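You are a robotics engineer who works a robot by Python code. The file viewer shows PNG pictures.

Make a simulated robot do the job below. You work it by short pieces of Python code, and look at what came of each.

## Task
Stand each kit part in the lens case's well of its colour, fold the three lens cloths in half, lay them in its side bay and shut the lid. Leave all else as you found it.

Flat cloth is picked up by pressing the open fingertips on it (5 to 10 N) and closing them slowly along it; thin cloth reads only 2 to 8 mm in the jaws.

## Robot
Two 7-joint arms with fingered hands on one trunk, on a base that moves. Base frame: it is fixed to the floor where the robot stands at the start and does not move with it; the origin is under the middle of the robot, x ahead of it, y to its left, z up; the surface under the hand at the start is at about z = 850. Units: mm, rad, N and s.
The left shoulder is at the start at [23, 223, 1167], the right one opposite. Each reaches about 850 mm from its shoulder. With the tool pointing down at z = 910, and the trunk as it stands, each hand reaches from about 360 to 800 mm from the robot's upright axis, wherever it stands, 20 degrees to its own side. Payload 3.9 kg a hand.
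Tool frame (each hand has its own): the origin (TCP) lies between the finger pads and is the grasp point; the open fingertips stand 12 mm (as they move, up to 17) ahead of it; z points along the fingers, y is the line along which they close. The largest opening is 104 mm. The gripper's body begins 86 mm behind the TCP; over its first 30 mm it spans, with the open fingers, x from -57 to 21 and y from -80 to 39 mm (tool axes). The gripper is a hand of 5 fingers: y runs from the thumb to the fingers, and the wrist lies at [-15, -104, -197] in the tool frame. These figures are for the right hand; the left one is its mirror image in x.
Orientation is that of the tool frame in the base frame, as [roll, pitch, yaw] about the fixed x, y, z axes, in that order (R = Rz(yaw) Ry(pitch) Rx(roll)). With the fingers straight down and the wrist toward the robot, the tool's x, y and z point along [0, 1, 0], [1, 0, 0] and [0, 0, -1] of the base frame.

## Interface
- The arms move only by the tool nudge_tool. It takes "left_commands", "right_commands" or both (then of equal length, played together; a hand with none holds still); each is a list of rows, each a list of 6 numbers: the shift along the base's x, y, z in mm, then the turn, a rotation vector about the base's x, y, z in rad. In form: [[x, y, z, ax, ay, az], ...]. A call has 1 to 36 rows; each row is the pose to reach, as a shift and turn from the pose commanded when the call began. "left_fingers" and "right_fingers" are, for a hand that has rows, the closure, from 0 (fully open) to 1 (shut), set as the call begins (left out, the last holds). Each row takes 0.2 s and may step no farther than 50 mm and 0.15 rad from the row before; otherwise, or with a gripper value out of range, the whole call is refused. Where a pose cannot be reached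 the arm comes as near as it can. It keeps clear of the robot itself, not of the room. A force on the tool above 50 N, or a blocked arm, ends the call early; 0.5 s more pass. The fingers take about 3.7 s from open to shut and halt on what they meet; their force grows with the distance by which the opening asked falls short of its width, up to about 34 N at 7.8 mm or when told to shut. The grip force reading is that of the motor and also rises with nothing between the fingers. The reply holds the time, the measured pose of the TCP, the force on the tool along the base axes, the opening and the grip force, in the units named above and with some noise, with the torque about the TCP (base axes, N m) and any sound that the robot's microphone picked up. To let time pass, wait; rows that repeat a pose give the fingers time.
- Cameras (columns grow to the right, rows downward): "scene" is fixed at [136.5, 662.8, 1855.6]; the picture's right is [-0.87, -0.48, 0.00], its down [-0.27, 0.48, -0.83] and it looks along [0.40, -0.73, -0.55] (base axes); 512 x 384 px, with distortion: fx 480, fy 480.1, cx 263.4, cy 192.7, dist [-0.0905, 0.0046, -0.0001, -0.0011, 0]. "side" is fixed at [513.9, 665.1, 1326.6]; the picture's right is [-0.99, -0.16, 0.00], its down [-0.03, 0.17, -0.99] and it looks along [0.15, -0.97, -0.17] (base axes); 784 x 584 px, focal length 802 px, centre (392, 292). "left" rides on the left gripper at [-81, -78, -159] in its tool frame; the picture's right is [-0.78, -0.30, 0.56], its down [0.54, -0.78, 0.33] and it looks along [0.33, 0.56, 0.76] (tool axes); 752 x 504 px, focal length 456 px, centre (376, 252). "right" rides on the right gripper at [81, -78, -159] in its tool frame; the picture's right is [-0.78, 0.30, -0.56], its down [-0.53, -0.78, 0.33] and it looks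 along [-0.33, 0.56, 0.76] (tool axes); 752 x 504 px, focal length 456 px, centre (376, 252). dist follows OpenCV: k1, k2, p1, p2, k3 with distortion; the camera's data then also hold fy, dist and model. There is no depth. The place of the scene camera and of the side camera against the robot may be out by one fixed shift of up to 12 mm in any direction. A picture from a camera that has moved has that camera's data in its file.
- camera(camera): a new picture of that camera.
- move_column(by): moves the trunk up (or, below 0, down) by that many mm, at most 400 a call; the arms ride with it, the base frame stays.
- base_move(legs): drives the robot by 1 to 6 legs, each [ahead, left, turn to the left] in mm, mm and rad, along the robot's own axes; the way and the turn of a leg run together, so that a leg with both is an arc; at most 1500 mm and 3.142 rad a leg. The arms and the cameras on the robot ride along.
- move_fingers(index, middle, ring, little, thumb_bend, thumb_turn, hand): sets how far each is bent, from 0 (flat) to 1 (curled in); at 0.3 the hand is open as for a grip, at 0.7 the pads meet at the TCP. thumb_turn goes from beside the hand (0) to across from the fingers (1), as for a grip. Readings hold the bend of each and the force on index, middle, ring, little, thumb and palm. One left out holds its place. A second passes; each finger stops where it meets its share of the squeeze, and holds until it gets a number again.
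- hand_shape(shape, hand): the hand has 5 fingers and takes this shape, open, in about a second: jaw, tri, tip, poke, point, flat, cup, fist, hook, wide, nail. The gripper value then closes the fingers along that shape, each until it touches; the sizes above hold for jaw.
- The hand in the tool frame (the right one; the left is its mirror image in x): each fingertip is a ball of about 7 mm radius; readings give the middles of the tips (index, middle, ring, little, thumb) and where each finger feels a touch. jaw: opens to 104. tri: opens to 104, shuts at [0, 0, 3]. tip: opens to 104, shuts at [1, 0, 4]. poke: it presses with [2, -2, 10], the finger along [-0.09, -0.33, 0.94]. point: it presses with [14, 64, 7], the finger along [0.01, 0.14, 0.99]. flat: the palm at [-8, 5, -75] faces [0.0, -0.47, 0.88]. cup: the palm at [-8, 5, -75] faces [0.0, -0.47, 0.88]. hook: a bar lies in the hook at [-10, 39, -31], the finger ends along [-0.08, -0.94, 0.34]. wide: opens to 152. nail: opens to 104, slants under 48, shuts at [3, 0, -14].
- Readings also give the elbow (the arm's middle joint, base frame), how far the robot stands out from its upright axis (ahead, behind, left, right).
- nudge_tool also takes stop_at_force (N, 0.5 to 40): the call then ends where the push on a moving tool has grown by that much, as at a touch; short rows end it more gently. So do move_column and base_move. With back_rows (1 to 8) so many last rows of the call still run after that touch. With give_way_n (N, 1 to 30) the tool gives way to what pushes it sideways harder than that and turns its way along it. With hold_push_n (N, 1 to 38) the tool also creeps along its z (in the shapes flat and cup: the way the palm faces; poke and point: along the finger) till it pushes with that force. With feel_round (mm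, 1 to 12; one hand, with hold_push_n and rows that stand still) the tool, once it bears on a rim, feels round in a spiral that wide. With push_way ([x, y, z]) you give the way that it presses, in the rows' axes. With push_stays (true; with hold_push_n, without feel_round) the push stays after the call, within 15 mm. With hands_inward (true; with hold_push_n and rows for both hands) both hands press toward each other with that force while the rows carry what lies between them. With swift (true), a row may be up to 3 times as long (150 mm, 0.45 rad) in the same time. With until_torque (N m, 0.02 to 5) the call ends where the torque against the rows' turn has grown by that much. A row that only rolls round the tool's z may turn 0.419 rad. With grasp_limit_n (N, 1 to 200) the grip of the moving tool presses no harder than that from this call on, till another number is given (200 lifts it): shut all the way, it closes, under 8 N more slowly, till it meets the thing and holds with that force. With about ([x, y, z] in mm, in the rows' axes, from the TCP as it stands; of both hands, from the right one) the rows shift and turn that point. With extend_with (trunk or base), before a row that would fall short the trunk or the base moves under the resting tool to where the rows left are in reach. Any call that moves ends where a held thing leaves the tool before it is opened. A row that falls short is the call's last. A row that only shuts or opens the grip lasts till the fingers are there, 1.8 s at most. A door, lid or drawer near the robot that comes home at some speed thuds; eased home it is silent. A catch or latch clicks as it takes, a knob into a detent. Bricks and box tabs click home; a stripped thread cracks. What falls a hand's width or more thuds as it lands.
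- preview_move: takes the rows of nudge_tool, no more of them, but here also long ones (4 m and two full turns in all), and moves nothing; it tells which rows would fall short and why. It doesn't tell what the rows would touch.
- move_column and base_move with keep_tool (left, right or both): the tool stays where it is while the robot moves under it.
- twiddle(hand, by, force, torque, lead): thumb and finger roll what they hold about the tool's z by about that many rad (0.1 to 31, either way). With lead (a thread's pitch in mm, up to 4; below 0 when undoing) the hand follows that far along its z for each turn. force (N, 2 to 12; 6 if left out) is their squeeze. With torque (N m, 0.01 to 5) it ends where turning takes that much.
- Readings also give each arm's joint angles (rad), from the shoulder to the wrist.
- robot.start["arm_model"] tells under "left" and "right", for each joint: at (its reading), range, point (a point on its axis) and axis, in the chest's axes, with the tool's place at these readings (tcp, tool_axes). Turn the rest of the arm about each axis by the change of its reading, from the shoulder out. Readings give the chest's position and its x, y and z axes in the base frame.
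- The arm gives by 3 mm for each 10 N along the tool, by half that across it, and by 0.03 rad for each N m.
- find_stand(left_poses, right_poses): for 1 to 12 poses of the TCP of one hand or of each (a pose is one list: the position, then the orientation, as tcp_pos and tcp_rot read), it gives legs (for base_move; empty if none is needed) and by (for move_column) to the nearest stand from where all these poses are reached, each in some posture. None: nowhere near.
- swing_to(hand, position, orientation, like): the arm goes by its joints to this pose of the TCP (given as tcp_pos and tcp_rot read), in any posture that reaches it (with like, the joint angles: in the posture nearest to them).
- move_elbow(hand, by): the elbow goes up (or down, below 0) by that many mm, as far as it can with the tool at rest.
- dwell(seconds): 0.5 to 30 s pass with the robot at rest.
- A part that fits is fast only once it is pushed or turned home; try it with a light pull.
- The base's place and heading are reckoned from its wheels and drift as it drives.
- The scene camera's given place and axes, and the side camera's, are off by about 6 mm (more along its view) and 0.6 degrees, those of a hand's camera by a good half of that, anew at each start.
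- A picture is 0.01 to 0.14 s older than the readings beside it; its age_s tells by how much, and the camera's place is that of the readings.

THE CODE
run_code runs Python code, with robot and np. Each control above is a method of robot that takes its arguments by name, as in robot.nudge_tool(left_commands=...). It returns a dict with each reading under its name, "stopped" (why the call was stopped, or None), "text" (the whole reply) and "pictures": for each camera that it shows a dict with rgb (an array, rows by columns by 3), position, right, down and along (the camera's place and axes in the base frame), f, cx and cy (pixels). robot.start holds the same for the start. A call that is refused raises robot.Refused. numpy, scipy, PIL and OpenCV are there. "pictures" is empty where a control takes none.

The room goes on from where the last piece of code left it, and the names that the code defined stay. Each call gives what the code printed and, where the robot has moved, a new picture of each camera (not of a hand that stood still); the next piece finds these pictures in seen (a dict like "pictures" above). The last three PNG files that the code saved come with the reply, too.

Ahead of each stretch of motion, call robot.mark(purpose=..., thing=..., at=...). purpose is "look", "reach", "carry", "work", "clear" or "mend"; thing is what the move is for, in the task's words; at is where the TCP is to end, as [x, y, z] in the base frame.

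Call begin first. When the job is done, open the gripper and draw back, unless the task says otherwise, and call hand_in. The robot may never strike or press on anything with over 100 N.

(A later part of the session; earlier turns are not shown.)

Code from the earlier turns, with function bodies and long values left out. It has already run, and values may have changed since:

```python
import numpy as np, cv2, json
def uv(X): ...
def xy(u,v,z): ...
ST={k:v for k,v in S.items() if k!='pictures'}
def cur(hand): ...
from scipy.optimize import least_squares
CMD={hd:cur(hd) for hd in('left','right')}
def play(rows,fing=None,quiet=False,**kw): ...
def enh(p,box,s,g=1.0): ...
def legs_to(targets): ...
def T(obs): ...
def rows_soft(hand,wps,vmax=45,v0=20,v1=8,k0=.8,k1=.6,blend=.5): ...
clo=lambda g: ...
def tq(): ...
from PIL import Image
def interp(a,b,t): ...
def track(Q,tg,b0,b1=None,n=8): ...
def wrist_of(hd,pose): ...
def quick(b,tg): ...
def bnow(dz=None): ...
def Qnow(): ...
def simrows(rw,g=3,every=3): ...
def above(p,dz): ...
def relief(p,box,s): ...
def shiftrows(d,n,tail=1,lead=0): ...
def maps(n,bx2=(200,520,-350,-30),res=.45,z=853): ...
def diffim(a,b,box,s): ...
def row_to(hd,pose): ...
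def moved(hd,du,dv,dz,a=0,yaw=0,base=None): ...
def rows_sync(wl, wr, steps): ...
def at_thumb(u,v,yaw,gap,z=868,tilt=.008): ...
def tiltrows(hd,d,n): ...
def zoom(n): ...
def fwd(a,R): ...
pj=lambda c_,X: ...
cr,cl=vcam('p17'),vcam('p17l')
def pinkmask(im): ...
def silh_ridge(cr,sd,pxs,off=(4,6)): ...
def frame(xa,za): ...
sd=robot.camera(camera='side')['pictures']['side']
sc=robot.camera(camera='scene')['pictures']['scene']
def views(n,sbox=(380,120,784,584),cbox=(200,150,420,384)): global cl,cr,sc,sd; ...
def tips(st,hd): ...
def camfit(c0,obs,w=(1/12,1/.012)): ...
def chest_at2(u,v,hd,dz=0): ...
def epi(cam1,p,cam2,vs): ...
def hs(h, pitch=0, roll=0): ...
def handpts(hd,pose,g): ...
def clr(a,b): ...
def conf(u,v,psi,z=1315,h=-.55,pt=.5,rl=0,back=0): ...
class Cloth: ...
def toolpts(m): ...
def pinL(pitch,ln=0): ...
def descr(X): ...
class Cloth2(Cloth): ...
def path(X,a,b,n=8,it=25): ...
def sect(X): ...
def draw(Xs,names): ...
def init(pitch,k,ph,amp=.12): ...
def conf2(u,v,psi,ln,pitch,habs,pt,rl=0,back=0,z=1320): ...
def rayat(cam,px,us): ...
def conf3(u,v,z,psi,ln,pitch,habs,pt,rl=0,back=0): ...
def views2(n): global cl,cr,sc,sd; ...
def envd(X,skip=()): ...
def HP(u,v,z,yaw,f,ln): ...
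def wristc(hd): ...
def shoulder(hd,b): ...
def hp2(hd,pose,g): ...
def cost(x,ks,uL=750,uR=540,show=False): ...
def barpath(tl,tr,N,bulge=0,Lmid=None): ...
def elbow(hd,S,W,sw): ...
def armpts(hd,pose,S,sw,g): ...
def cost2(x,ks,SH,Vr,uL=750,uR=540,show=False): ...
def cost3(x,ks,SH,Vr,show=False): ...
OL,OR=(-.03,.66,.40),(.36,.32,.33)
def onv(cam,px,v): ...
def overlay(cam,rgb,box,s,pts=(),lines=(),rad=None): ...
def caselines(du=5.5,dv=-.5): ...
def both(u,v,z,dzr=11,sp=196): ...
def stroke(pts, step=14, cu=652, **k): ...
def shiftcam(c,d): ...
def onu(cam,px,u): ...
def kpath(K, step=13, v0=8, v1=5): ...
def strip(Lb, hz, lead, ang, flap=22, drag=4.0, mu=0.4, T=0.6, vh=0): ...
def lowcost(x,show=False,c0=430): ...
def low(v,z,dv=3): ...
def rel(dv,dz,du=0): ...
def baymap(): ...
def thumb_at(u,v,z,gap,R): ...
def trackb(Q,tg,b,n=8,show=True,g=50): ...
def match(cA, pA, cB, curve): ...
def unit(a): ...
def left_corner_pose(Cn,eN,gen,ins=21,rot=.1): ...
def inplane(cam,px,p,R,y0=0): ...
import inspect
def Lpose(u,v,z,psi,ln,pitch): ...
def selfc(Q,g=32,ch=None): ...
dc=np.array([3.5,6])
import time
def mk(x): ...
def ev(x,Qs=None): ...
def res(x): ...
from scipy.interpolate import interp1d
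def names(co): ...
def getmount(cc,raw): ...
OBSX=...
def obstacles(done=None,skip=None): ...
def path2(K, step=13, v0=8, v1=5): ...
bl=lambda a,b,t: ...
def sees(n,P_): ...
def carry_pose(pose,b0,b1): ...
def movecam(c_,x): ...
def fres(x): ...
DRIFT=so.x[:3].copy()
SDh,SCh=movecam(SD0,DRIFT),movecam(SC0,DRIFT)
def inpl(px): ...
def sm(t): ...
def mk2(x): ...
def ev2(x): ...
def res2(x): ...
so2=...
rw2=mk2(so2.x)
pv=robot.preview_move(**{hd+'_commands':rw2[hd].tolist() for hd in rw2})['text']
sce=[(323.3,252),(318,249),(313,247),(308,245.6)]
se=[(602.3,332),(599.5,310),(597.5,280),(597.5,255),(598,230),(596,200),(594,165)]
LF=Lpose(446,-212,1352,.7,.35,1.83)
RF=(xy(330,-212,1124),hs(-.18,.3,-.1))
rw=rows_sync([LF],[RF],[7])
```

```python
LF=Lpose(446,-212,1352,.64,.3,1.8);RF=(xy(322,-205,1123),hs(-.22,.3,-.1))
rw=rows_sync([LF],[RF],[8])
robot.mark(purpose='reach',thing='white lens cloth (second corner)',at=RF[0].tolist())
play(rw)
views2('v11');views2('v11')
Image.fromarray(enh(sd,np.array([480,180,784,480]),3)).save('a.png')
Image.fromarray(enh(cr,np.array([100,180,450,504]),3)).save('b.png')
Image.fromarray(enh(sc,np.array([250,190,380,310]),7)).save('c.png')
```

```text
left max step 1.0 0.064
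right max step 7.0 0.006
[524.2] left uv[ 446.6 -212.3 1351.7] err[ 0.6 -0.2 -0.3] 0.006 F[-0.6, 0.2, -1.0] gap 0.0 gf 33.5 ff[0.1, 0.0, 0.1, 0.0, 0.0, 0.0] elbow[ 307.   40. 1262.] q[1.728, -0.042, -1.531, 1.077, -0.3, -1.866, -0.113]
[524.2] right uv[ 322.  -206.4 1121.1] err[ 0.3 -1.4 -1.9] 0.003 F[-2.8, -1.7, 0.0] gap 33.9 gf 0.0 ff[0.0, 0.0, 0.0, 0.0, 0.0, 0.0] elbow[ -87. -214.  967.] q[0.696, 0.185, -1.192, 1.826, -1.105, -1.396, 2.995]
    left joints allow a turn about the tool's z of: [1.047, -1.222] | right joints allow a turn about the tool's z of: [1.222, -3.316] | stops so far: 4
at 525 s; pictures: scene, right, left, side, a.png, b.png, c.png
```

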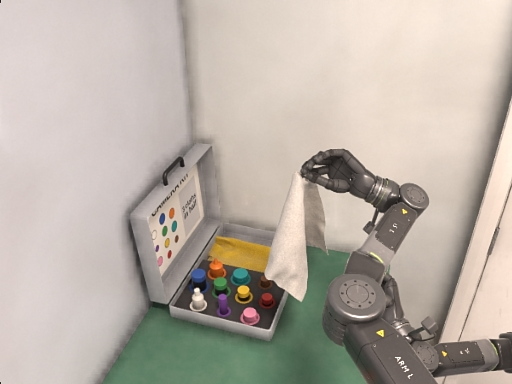

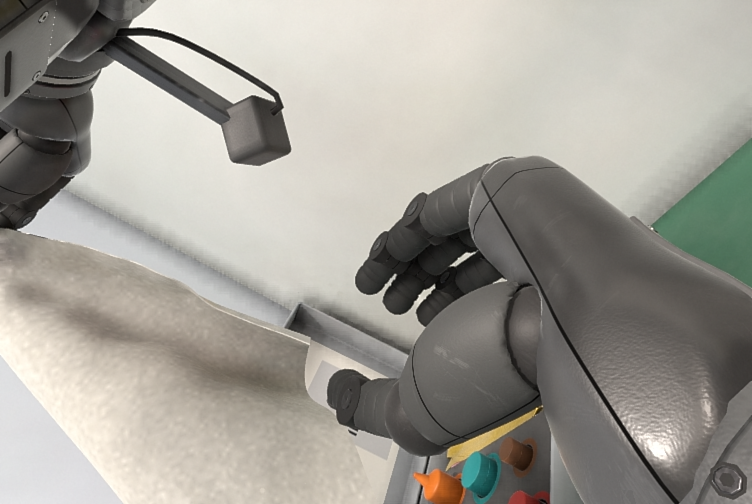

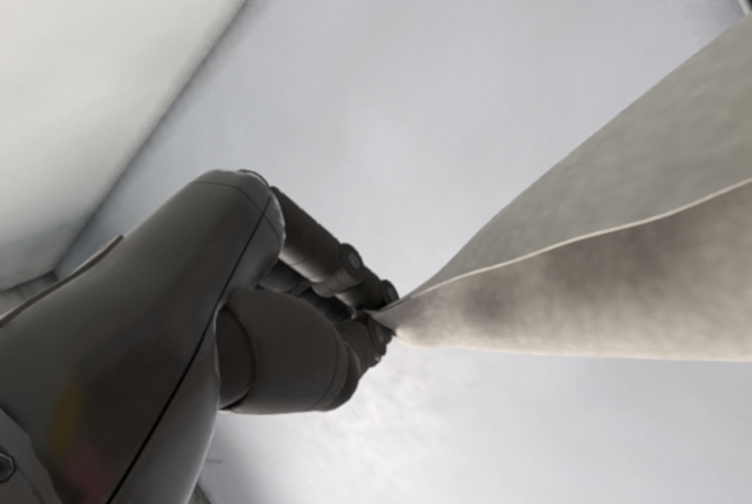

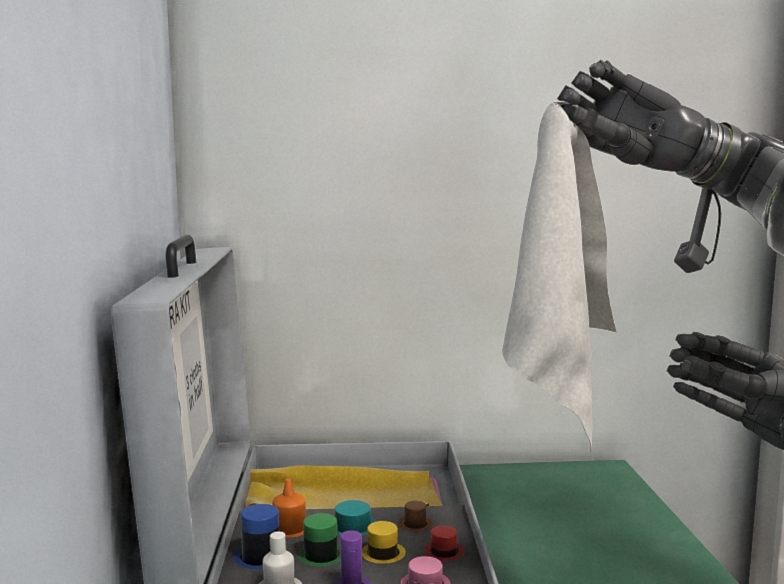

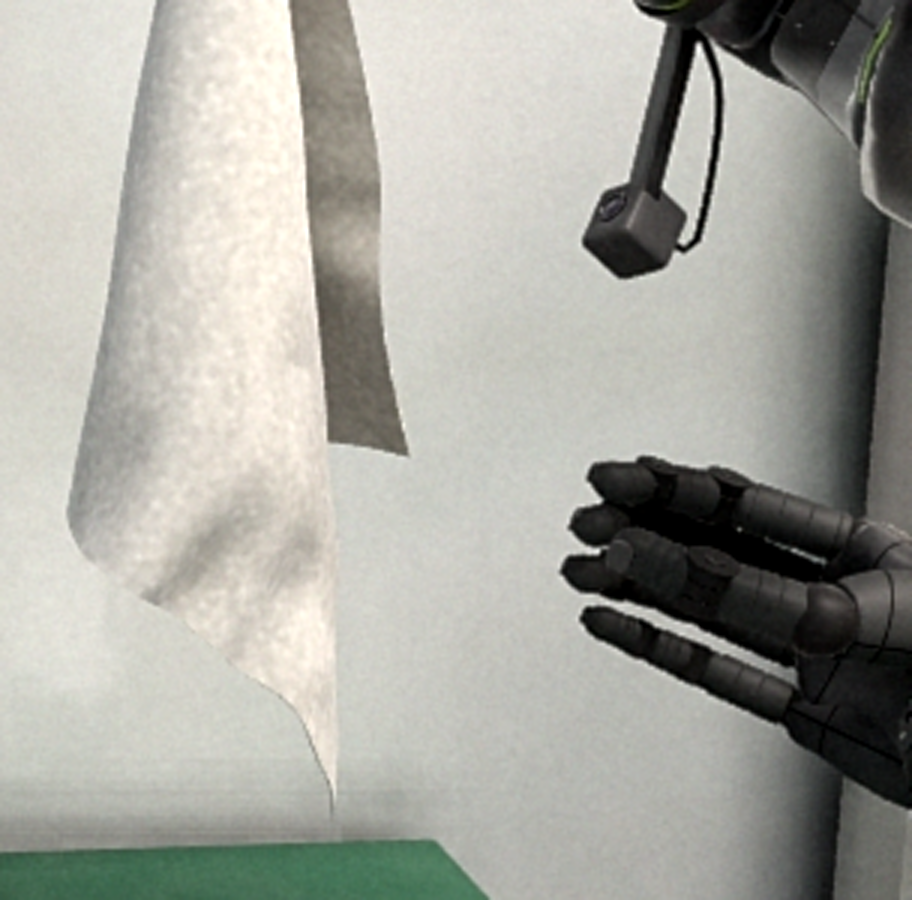

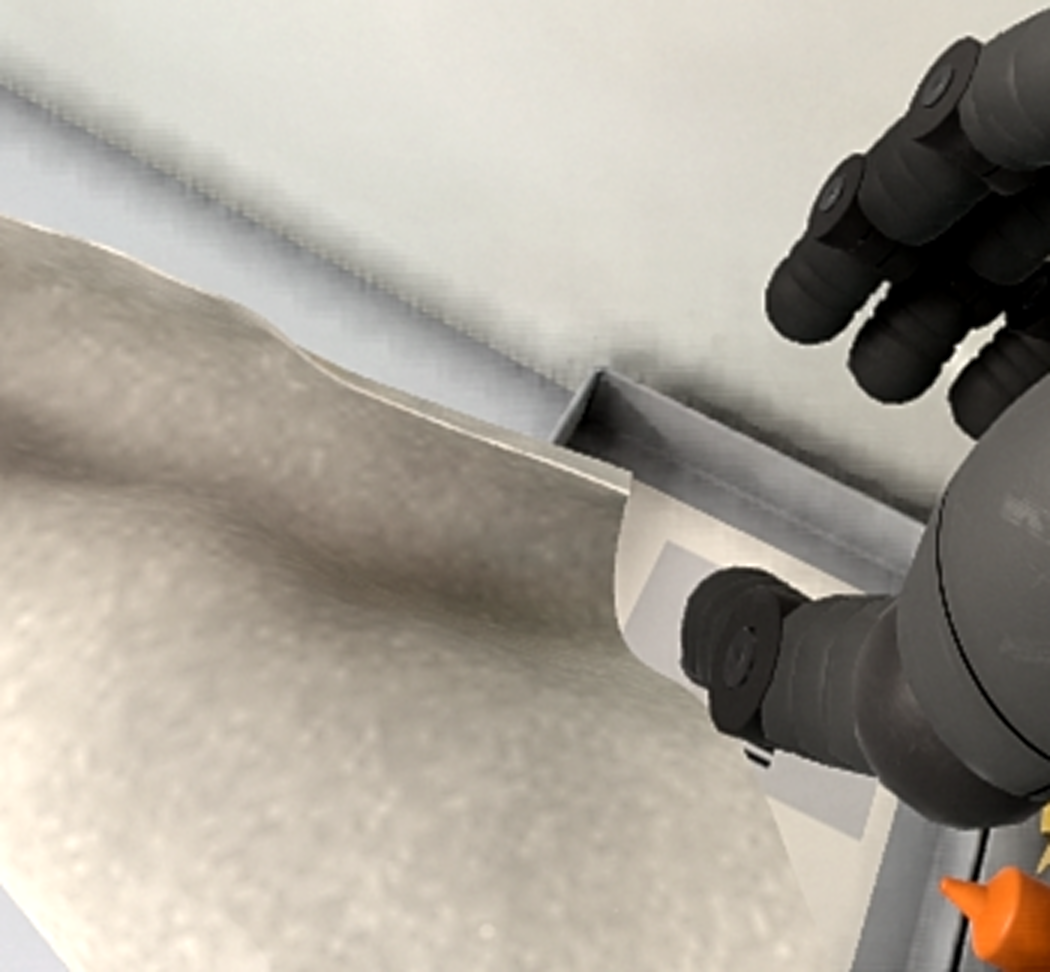

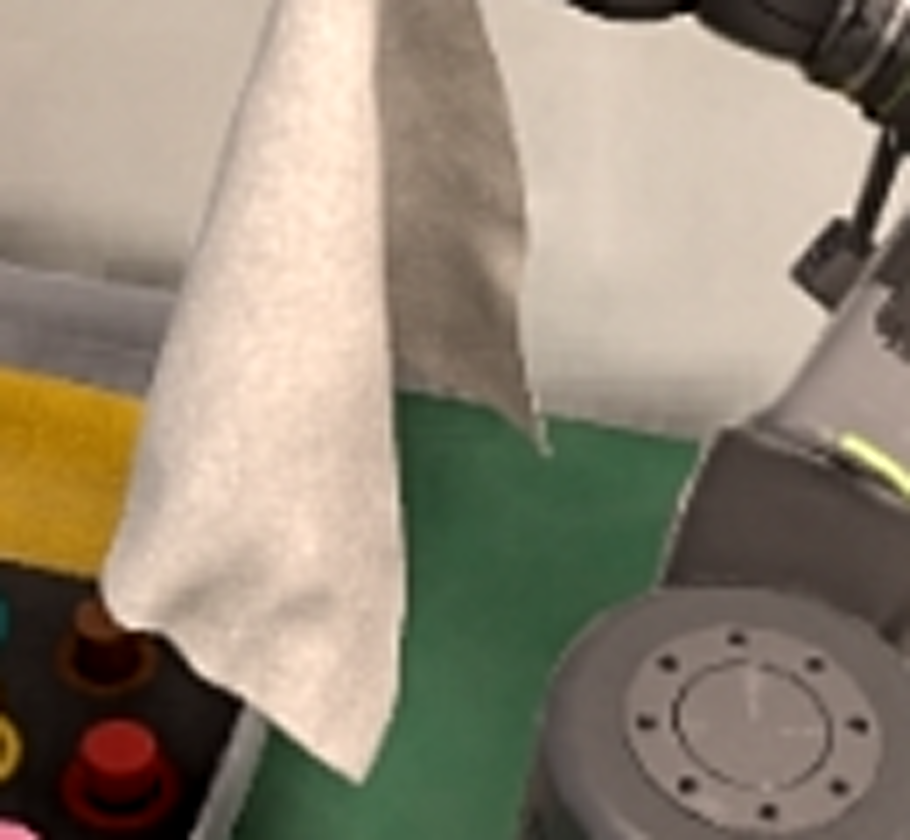

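```python
print('B',T([(SDh,615.9,331.4),(cr,*(np.array([309.3,343.6])+dc))]),T([(SDh,615.9,331.4),(SCh,328,254.8)]))
sce=[(328,254.8),(324.5,251),(320.5,247.7),(314,246.2),(307,245.2)]
sle=[(615.9,331.4),(603,328.7),(589,326.8)]
for px in [(612,330.6),(607,329.5),(600,328.2),(591,327)]: print(px,match(SDh,px,SCh,sce))
cre=np.array([(309.3,343.6),(310.5,340),(310.3,337),(309,345),(306,360),(305,378),(308,393)])+dc
for px in [(310.3,337),(306,360),(305,378)]: print(px,match(cr,np.array(px)+dc,SDh,sle),match(cr,np.array(px)+dc,SCh,sce))
sab=[(615.9,331.4),(611,308),(607,282),(606.5,255),(606,230),(601,200)]
for px in [(285,335),(260,326),(225,312),(200,297)]: print('AB',px,match(cr,np.array(px)+dc,SDh,sab))
```

```text
B (array([ 386. , -231.2, 1139.5]), [0.6, 0.6]) (array([ 385.5, -230.6, 1139.8]), [0.8, 0.8])
(612, 330.6) (array([ 389. , -233.8, 1140.4]), np.float64(0.0))
(607, 329.5) (array([ 392.8, -237.5, 1140.7]), np.float64(0.0))
(600, 328.2) (array([ 398.4, -242.2, 1141.1]), np.float64(0.0))
(591, 327) (array([ 405.5, -248.5, 1141.1]), np.float64(0.0))
(310.3, 337) (array([ 391.1, -238.7, 1140.1]), np.float64(0.0)) (array([ 407.8, -250.5, 1139.7]), np.float64(0.0))
(306, 360) (array([ 388.9, -222.9, 1136.4]), np.float64(5.7)) (array([ 439.8, -255.5, 1134.3]), np.float64(0.7))
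(305, 378) (array([ 391.9, -215. , 1132.4]), np.float64(11.7)) (array([ 442.9, -245.3, 1129.3]), np.float64(5.3))
AB (285, 335) (array([ 389.2, -230.7, 1152.9]), np.float64(0.1))
AB (260, 326) (array([ 393. , -230.8, 1167.5]), np.float64(0.2))
AB (225, 312) (array([ 397.2, -230.8, 1188.5]), np.float64(0.1))
AB (200, 297) (array([ 398. , -232.2, 1205. ]), np.float64(0.2))
at 525 s; pictures: none, as the robot has not moved
```

```python
Rg=hs(-.33,.3,-.06);Gp=(xy(398,-239.5,1156),Rg)
md=(Gp[0]-Rg[:,2]*38,interp(CMD['right'],Gp,.7)[1])
rw={'right':rows_soft('right',[md,Gp],vmax=20,v0=10,v1=5)}
Q_,E_=track(Qnow(),{'right':Gp},bnow());sc_=selfc(Q_,31);print(sc_,E_,uv(md[0]))
pv=robot.preview_move(right_commands=rw['right'].tolist())['text'];print(pv[:60])
if sc_[0]>10 and 'every row is in reach' in pv:
    robot.mark(purpose='reach',thing='white lens cloth (second corner)',at=Gp[0].tolist())
    play(rw,{'right':clo(31)})
    views2('v12')
    Image.fromarray(overlay(SDh,sd['rgb'],np.array([540,260,740,420]),5,pts=list(tips(ST,'right'))+[cur('right')[0]+cur('right')[1][:,2]*3])).save('a.png')
    Image.fromarray(enh(cr,np.array([230,200,470,440]),4)).save('b.png')
```

```text
(np.float64(9.475468535710995), np.int64(40), np.int64(36)) {'left': np.float64(4.657514696206532e-13), 'right': np.float64(0.0037929357647220443)} [ 363.656 -227.736 1144.77 ]
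every row is in reach
right fingertips at the last pose, as
at 525 s; pictures: scene, side
```

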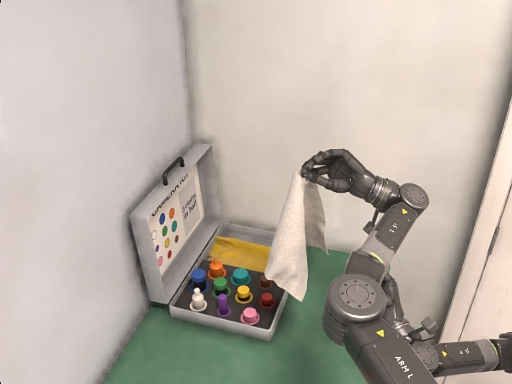

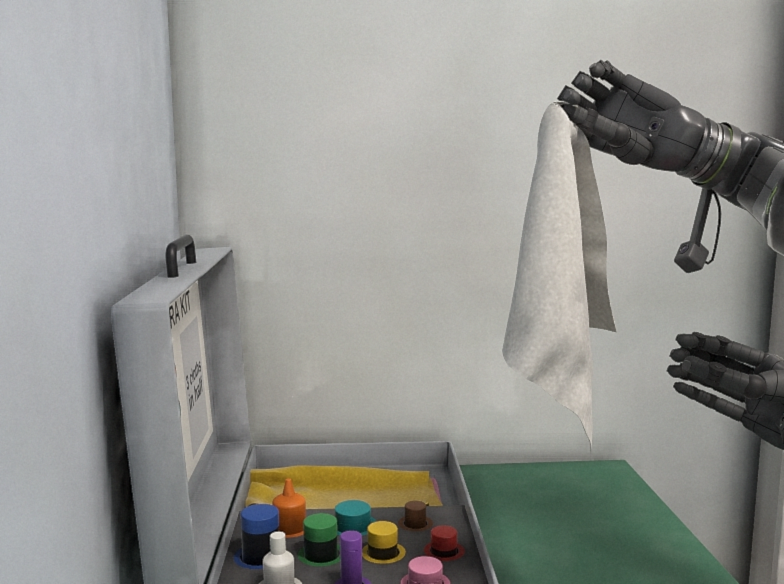

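```python
Rg=hs(-.3,.36,-.1);Gp=(xy(398,-239.5,1156),Rg)
md=(Gp[0]-Rg[:,2]*38,interp(CMD['right'],Gp,.7)[1])
rw={'right':rows_soft('right',[md,Gp],vmax=20,v0=10,v1=5)}
Q_,E_=track(Qnow(),{'right':Gp},bnow());sc_=selfc(Q_,31);print(sc_,E_,uv(md[0]))
pv=robot.preview_move(right_commands=rw['right'].tolist())['text'];print(pv[:60])
if sc_[0]>10 and 'every row is in reach' in pv:
    robot.mark(purpose='reach',thing='white lens cloth (second corner)',at=Gp[0].tolist())
    play(rw,{'right':clo(31)})
    views2('v12')
    Image.fromarray(overlay(SDh,sd['rgb'],np.array([540,260,740,420]),5,pts=list(tips(ST,'right'))+[cur('right')[0]+cur('right')[1][:,2]*3])).save('a.png')
    Image.fromarray(enh(cr,np.array([230,200,470,440]),4)).save('b.png')
```

```text
(np.float64(24.303084363004878), np.int64(40), np.int64(36)) {'left': np.float64(4.657514696206532e-13), 'right': np.float64(0.04060352738953652)} [ 364.024 -228.99  1142.614]
every row is in reach
right fingertips at the last pose, as 
[527.1] right uv[ 397.6 -240.4 1155.7] err[-0.2 -0.9 -0.3] 0.006 F[-3.0, -2.0, 0.0] gap 31.5 gf 0.0 ff[0.0, 0.0, 0.1, 0.0, 0.0, 0.0] elbow[ -25. -121.  959.] q[0.609, -0.168, -0.784, 1.464, -1.405, -1.03, 2.998]
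    right joints allow a turn about the tool's z of: [0.175, -4.363] | stops so far: 4
at 527 s; pictures: scene, right, side, a.png, b.png
```

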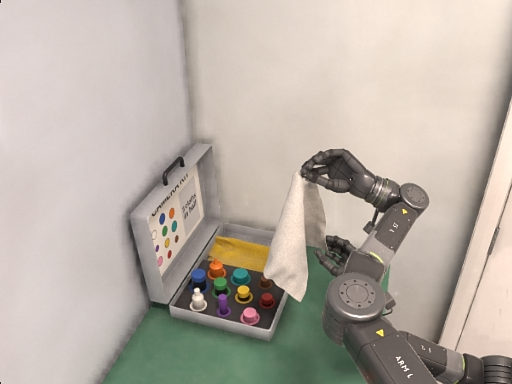

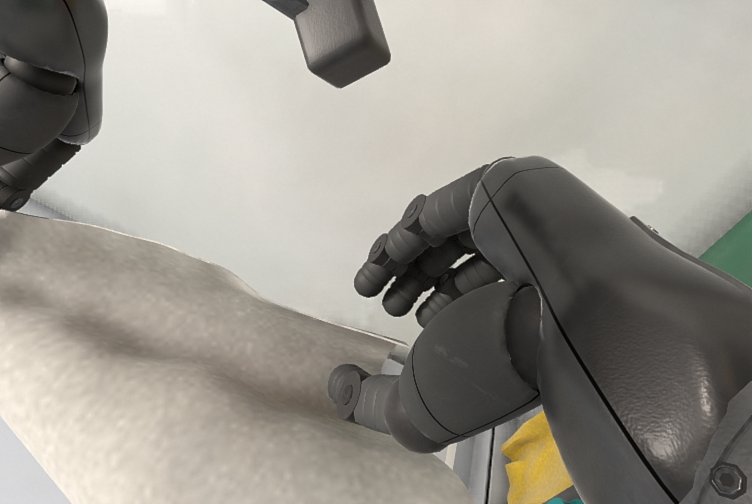

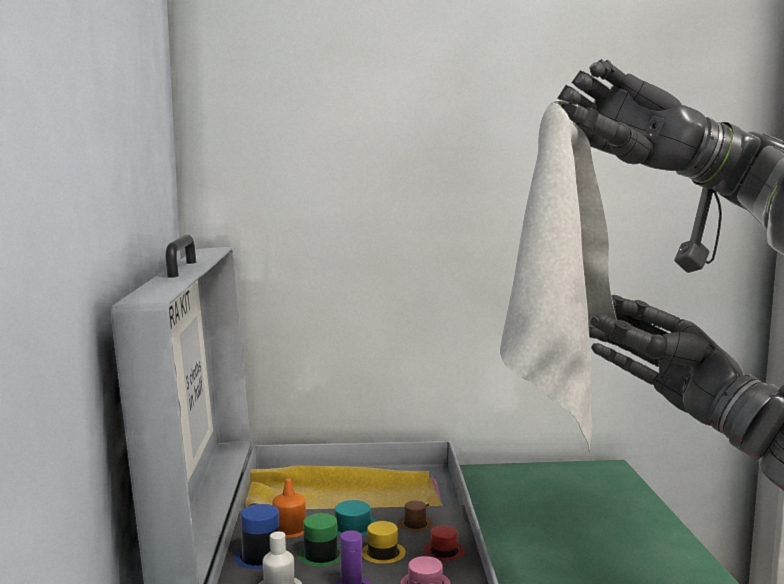

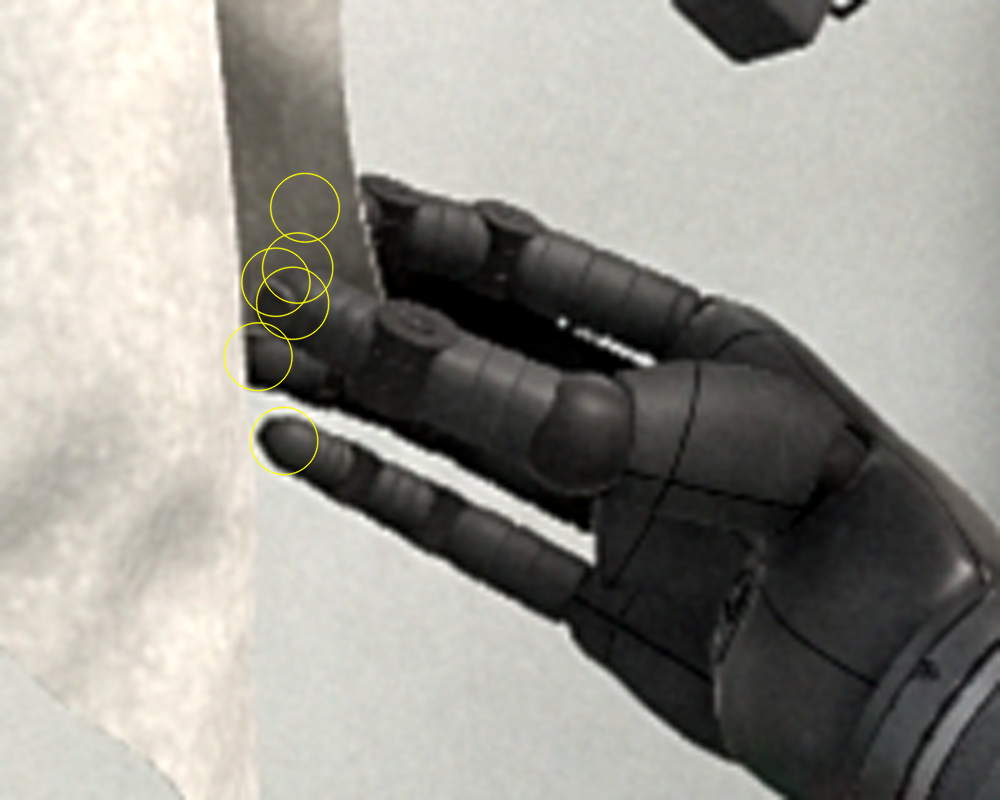

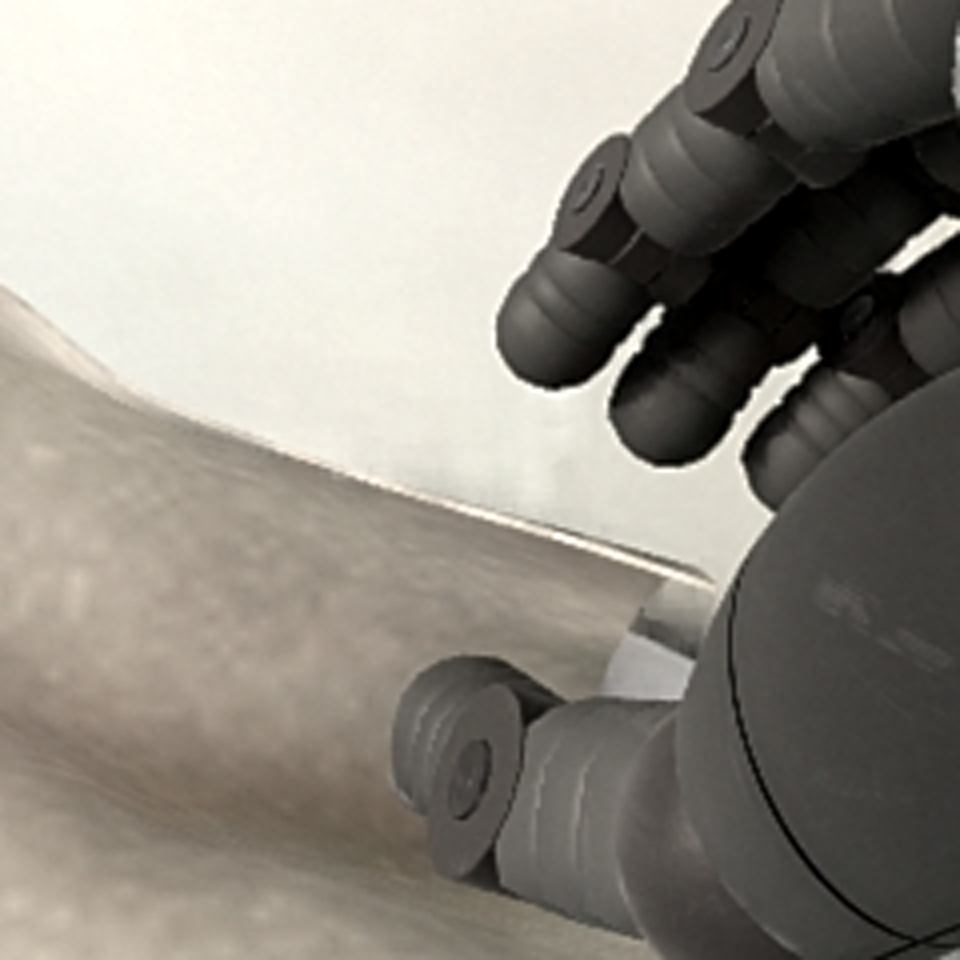

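```python
robot.mark(purpose='reach',thing='white lens cloth (second corner)',at=Gp[0].tolist())
play({'right':[[0,0,0,0,0,0]]},{'right':1.0})
views2('v13')
Image.fromarray(enh(sd,np.array([540,260,740,420]),5)).save('a.png')
Image.fromarray(enh(cr,np.array([230,200,470,440]),4)).save('b.png')
print(np.linalg.norm(cur('left')[0]-cur('right')[0]))
```

```text
[529.6] right uv[ 397.6 -240.4 1155.4] err[-0.2 -0.9 -0.6] 0.006 F[-3.1, -2.0, 0.1] gap 0.0 gf 33.6 ff[0.0, 0.1, 0.0, 0.1, 0.0, 0.0] elbow[ -25. -121.  959.] q[0.609, -0.166, -0.784, 1.464, -1.405, -1.03, 2.998]
    left_mean force: [-0.72, 0.48, -1.01] | right_mean force: [-3.06, -1.98, 0.04] | right joints allow a turn about the tool's z of: [0.175, -4.363] | stops so far: 4
204.62526725700315
at 531 s; pictures: scene, right, side, a.png, b.png
```

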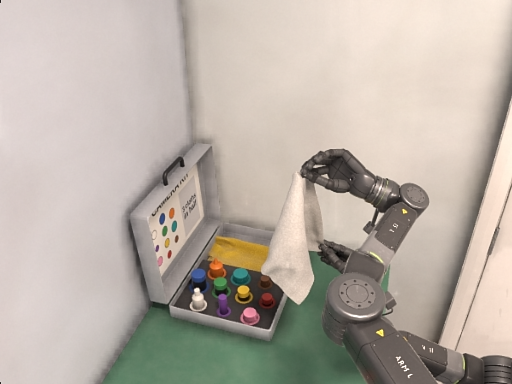

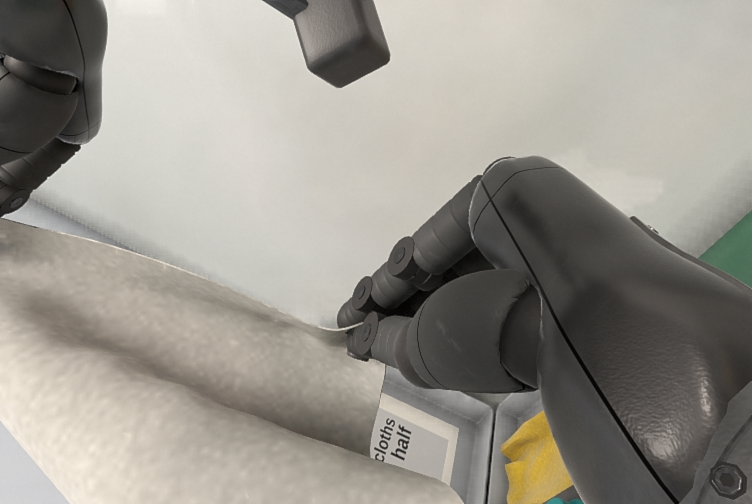

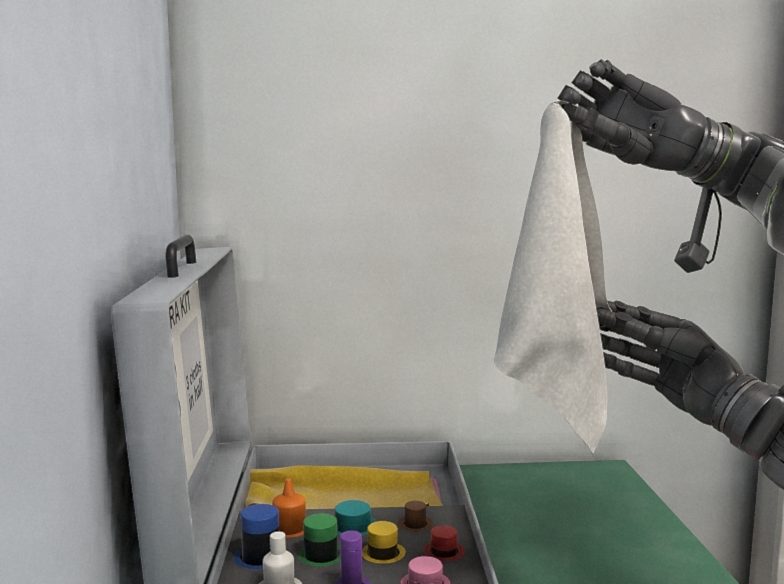

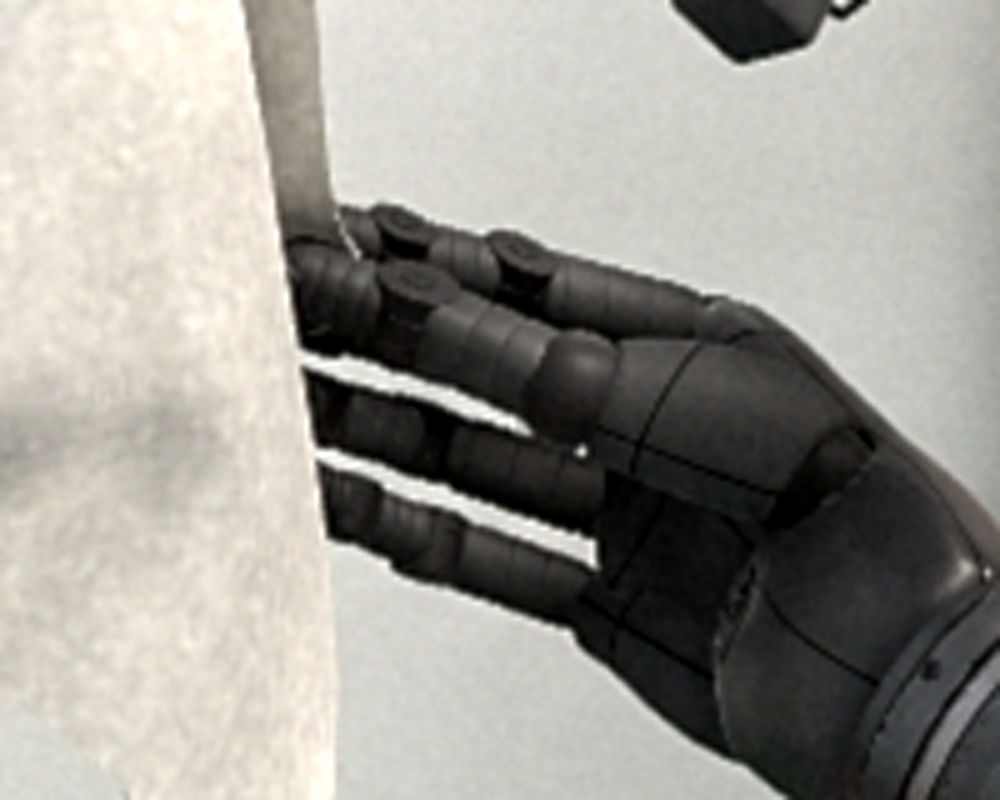

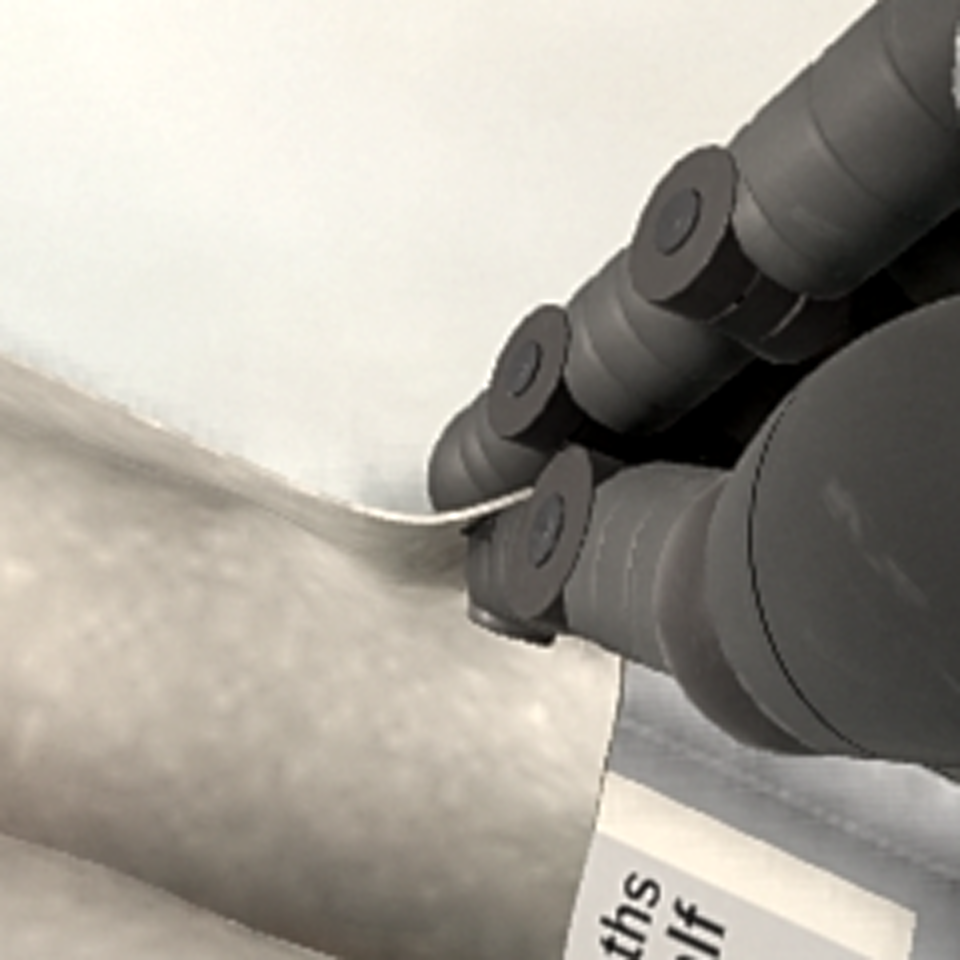

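```python
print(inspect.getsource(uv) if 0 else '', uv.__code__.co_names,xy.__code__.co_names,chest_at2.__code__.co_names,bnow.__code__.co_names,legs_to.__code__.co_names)
obs_uv=[(k,*uv(np.array([x_,y_,0]))[:2],r_,zt) for k,x_,y_,r_,zt in OBSX]
TH=0.218+DRIFT[2];U=np.array([np.cos(TH),np.sin(TH),0]);V=np.array([-np.sin(TH),np.cos(TH),0])
OBSX=[(k,*xy(u_,v_,0)[:2],r_,zt) for k,u_,v_,r_,zt in obs_uv]
print(TH,uv(cur('left')[0]),uv(cur('right')[0]),bnow(),uv(xy(1,2,3)))
print(T([(SDh,450,441.5),(SCh,305.8,238)]),T([(SCh,212.5,145.5),(SDh,232.5,249.5)]))
OR=(.36,.36,.33)
rw0=barpath(HP(600,-183,1215,*OL),HP(404,-183,1218,*OR),20,bulge=15);N=20;tt=np.arange(1,N+1)/N
for i,t in enumerate(tt):   # shorten the bar early
    d_=(CMD['left'][0]+rw0['left'][i,:3])-(CMD['right'][0]+rw0['right'][i,:3]);l_=np.linalg.norm(d_);lt=196+(204.6-196)*max(0,1-t*3)-3*np.sin(np.pi*t);rw0['left'][i,:3]+=d_/l_*(lt-l_)
print(ev(np.zeros(12))[0].round().T)
t0=time.time();so3=least_squares(res,np.zeros(12),max_nfev=7,jac=lambda x:(lambda f0:np.array([(res(x+.02*e)-f0)/.02 for e in np.eye(12)]).T)(res(x)));print(time.time()-t0,so3.x.round(2))
print(ev(so3.x)[0].round().T)
MM=23;t2=np.arange(1,MM+1)/MM
rwB={h:interp1d(np.r_[0,tt],np.vstack([np.zeros(6),v_]),axis=0,kind='cubic')(t2) for h,v_ in mk(so3.x).items()}
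for hd in rwB:
    d=np.diff(np.vstack([np.zeros(6),rwB[hd]]),axis=0);print(hd,np.linalg.norm(d[:,3:],axis=1).max().round(3))
bump=np.sin(np.pi*t2**.6)
for sh in [(0,0,0),(0,-15,15),(0,-30,15)]:
    r_={h:v_+np.c_[np.outer(bump,xy(*sh)),np.zeros((MM,3))] for h,v_ in rwB.items()}
    print(sh,robot.preview_move(**{hd+'_commands':r_[hd].tolist() for hd in r_})['text'][:130].replace('\n',' '))
```

```text
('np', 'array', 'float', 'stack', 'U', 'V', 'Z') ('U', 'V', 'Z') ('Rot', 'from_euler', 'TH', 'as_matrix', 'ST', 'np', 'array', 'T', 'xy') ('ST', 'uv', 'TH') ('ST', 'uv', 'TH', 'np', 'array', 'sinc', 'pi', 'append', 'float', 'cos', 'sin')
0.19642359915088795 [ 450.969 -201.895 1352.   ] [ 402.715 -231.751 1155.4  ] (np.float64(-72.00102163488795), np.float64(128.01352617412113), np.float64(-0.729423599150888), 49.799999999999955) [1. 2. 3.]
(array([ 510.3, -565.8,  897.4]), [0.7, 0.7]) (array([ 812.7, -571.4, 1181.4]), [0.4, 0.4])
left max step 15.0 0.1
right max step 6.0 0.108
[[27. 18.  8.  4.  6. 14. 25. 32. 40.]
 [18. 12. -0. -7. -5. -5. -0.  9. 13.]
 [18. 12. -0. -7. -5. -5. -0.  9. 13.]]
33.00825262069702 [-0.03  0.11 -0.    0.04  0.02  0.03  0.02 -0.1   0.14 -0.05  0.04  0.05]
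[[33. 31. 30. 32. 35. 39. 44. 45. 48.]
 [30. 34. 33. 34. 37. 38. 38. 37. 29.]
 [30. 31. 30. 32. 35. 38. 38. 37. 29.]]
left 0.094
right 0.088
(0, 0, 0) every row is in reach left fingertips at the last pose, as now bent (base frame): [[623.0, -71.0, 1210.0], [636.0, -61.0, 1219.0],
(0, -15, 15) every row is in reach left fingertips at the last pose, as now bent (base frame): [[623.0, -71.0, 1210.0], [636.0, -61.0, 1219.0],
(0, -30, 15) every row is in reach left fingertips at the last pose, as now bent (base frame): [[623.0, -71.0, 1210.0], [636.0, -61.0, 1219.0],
at 531 s; pictures: scene, side
```

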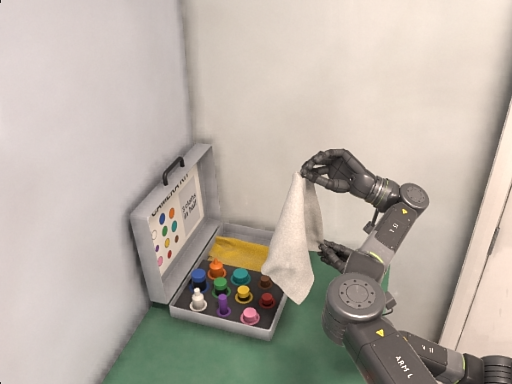

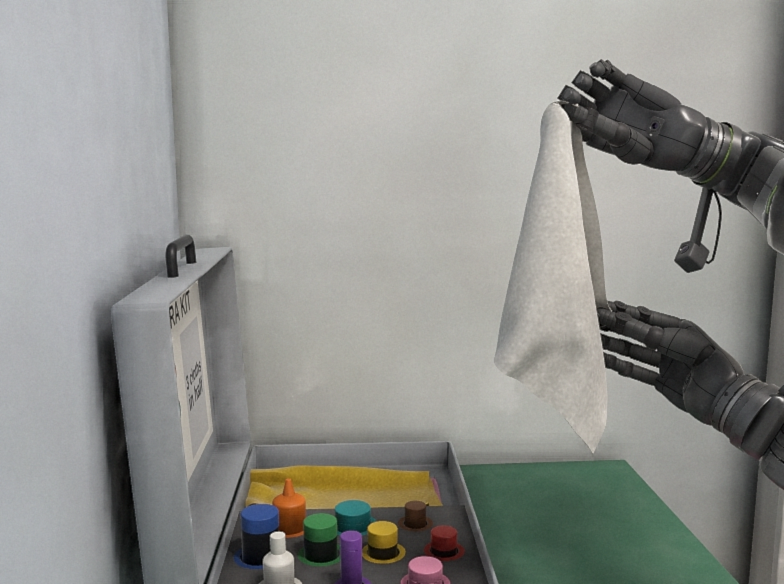

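```python
r2=mk(so3.x)
pv=robot.preview_move(**{hd+'_commands':r2[hd].tolist() for hd in r2})['text'];print(pv[:60])
if 'every row is in reach' in pv:
    robot.mark(purpose='carry',thing='white lens cloth',at=xy(600,-183,1215).tolist())
    play(r2)
    views2('v14');tq()
    Image.fromarray(enh(sd,np.array([340,200,700,540]),3)).save('a.png');Image.fromarray(enh(sc,np.array([190,170,390,340]),5)).save('b.png')
```

```text
every row is in reach
left fingertips at the last pose, as n
[536.4] left uv[ 600.2 -182.7 1214.9] err[ 0.1  0.3 -0.1] 0.004 F[-1.0, 0.3, -0.3] gap 0.0 gf 33.8 ff[0.0, 0.0, 0.0, 0.0, 0.0, 0.0] elbow[ 404.  213. 1161.] q[1.342, 0.538, -0.714, 1.335, 0.843, -1.021, -0.428]
[536.4] right uv[ 404.8 -183.1 1216.8] err[ 0.9  0.  -1.2] 0.004 F[-0.1, -0.3, 0.2] gap 0.0 gf 34.2 ff[0.0, 0.0, 0.0, 0.0, 0.0, 0.1] elbow[  63. -223. 1248.] q[1.667, -0.096, -1.241, 1.377, 0.426, -1.881, 1.578]
    left joints allow a turn about the tool's z of: [1.222, -1.047] | right joints allow a turn about the tool's z of: [0.873, -2.793] | stops so far: 4
left torque in tool [-0.01  0.16 -0.06] F [-0.8 -0.5 -0.5]
right torque in tool [ 0.03  0.05 -0.01] F [-0.2  0.3 -0.1]
at 537 s; pictures: scene, right, left, side, a.png, b.png
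```

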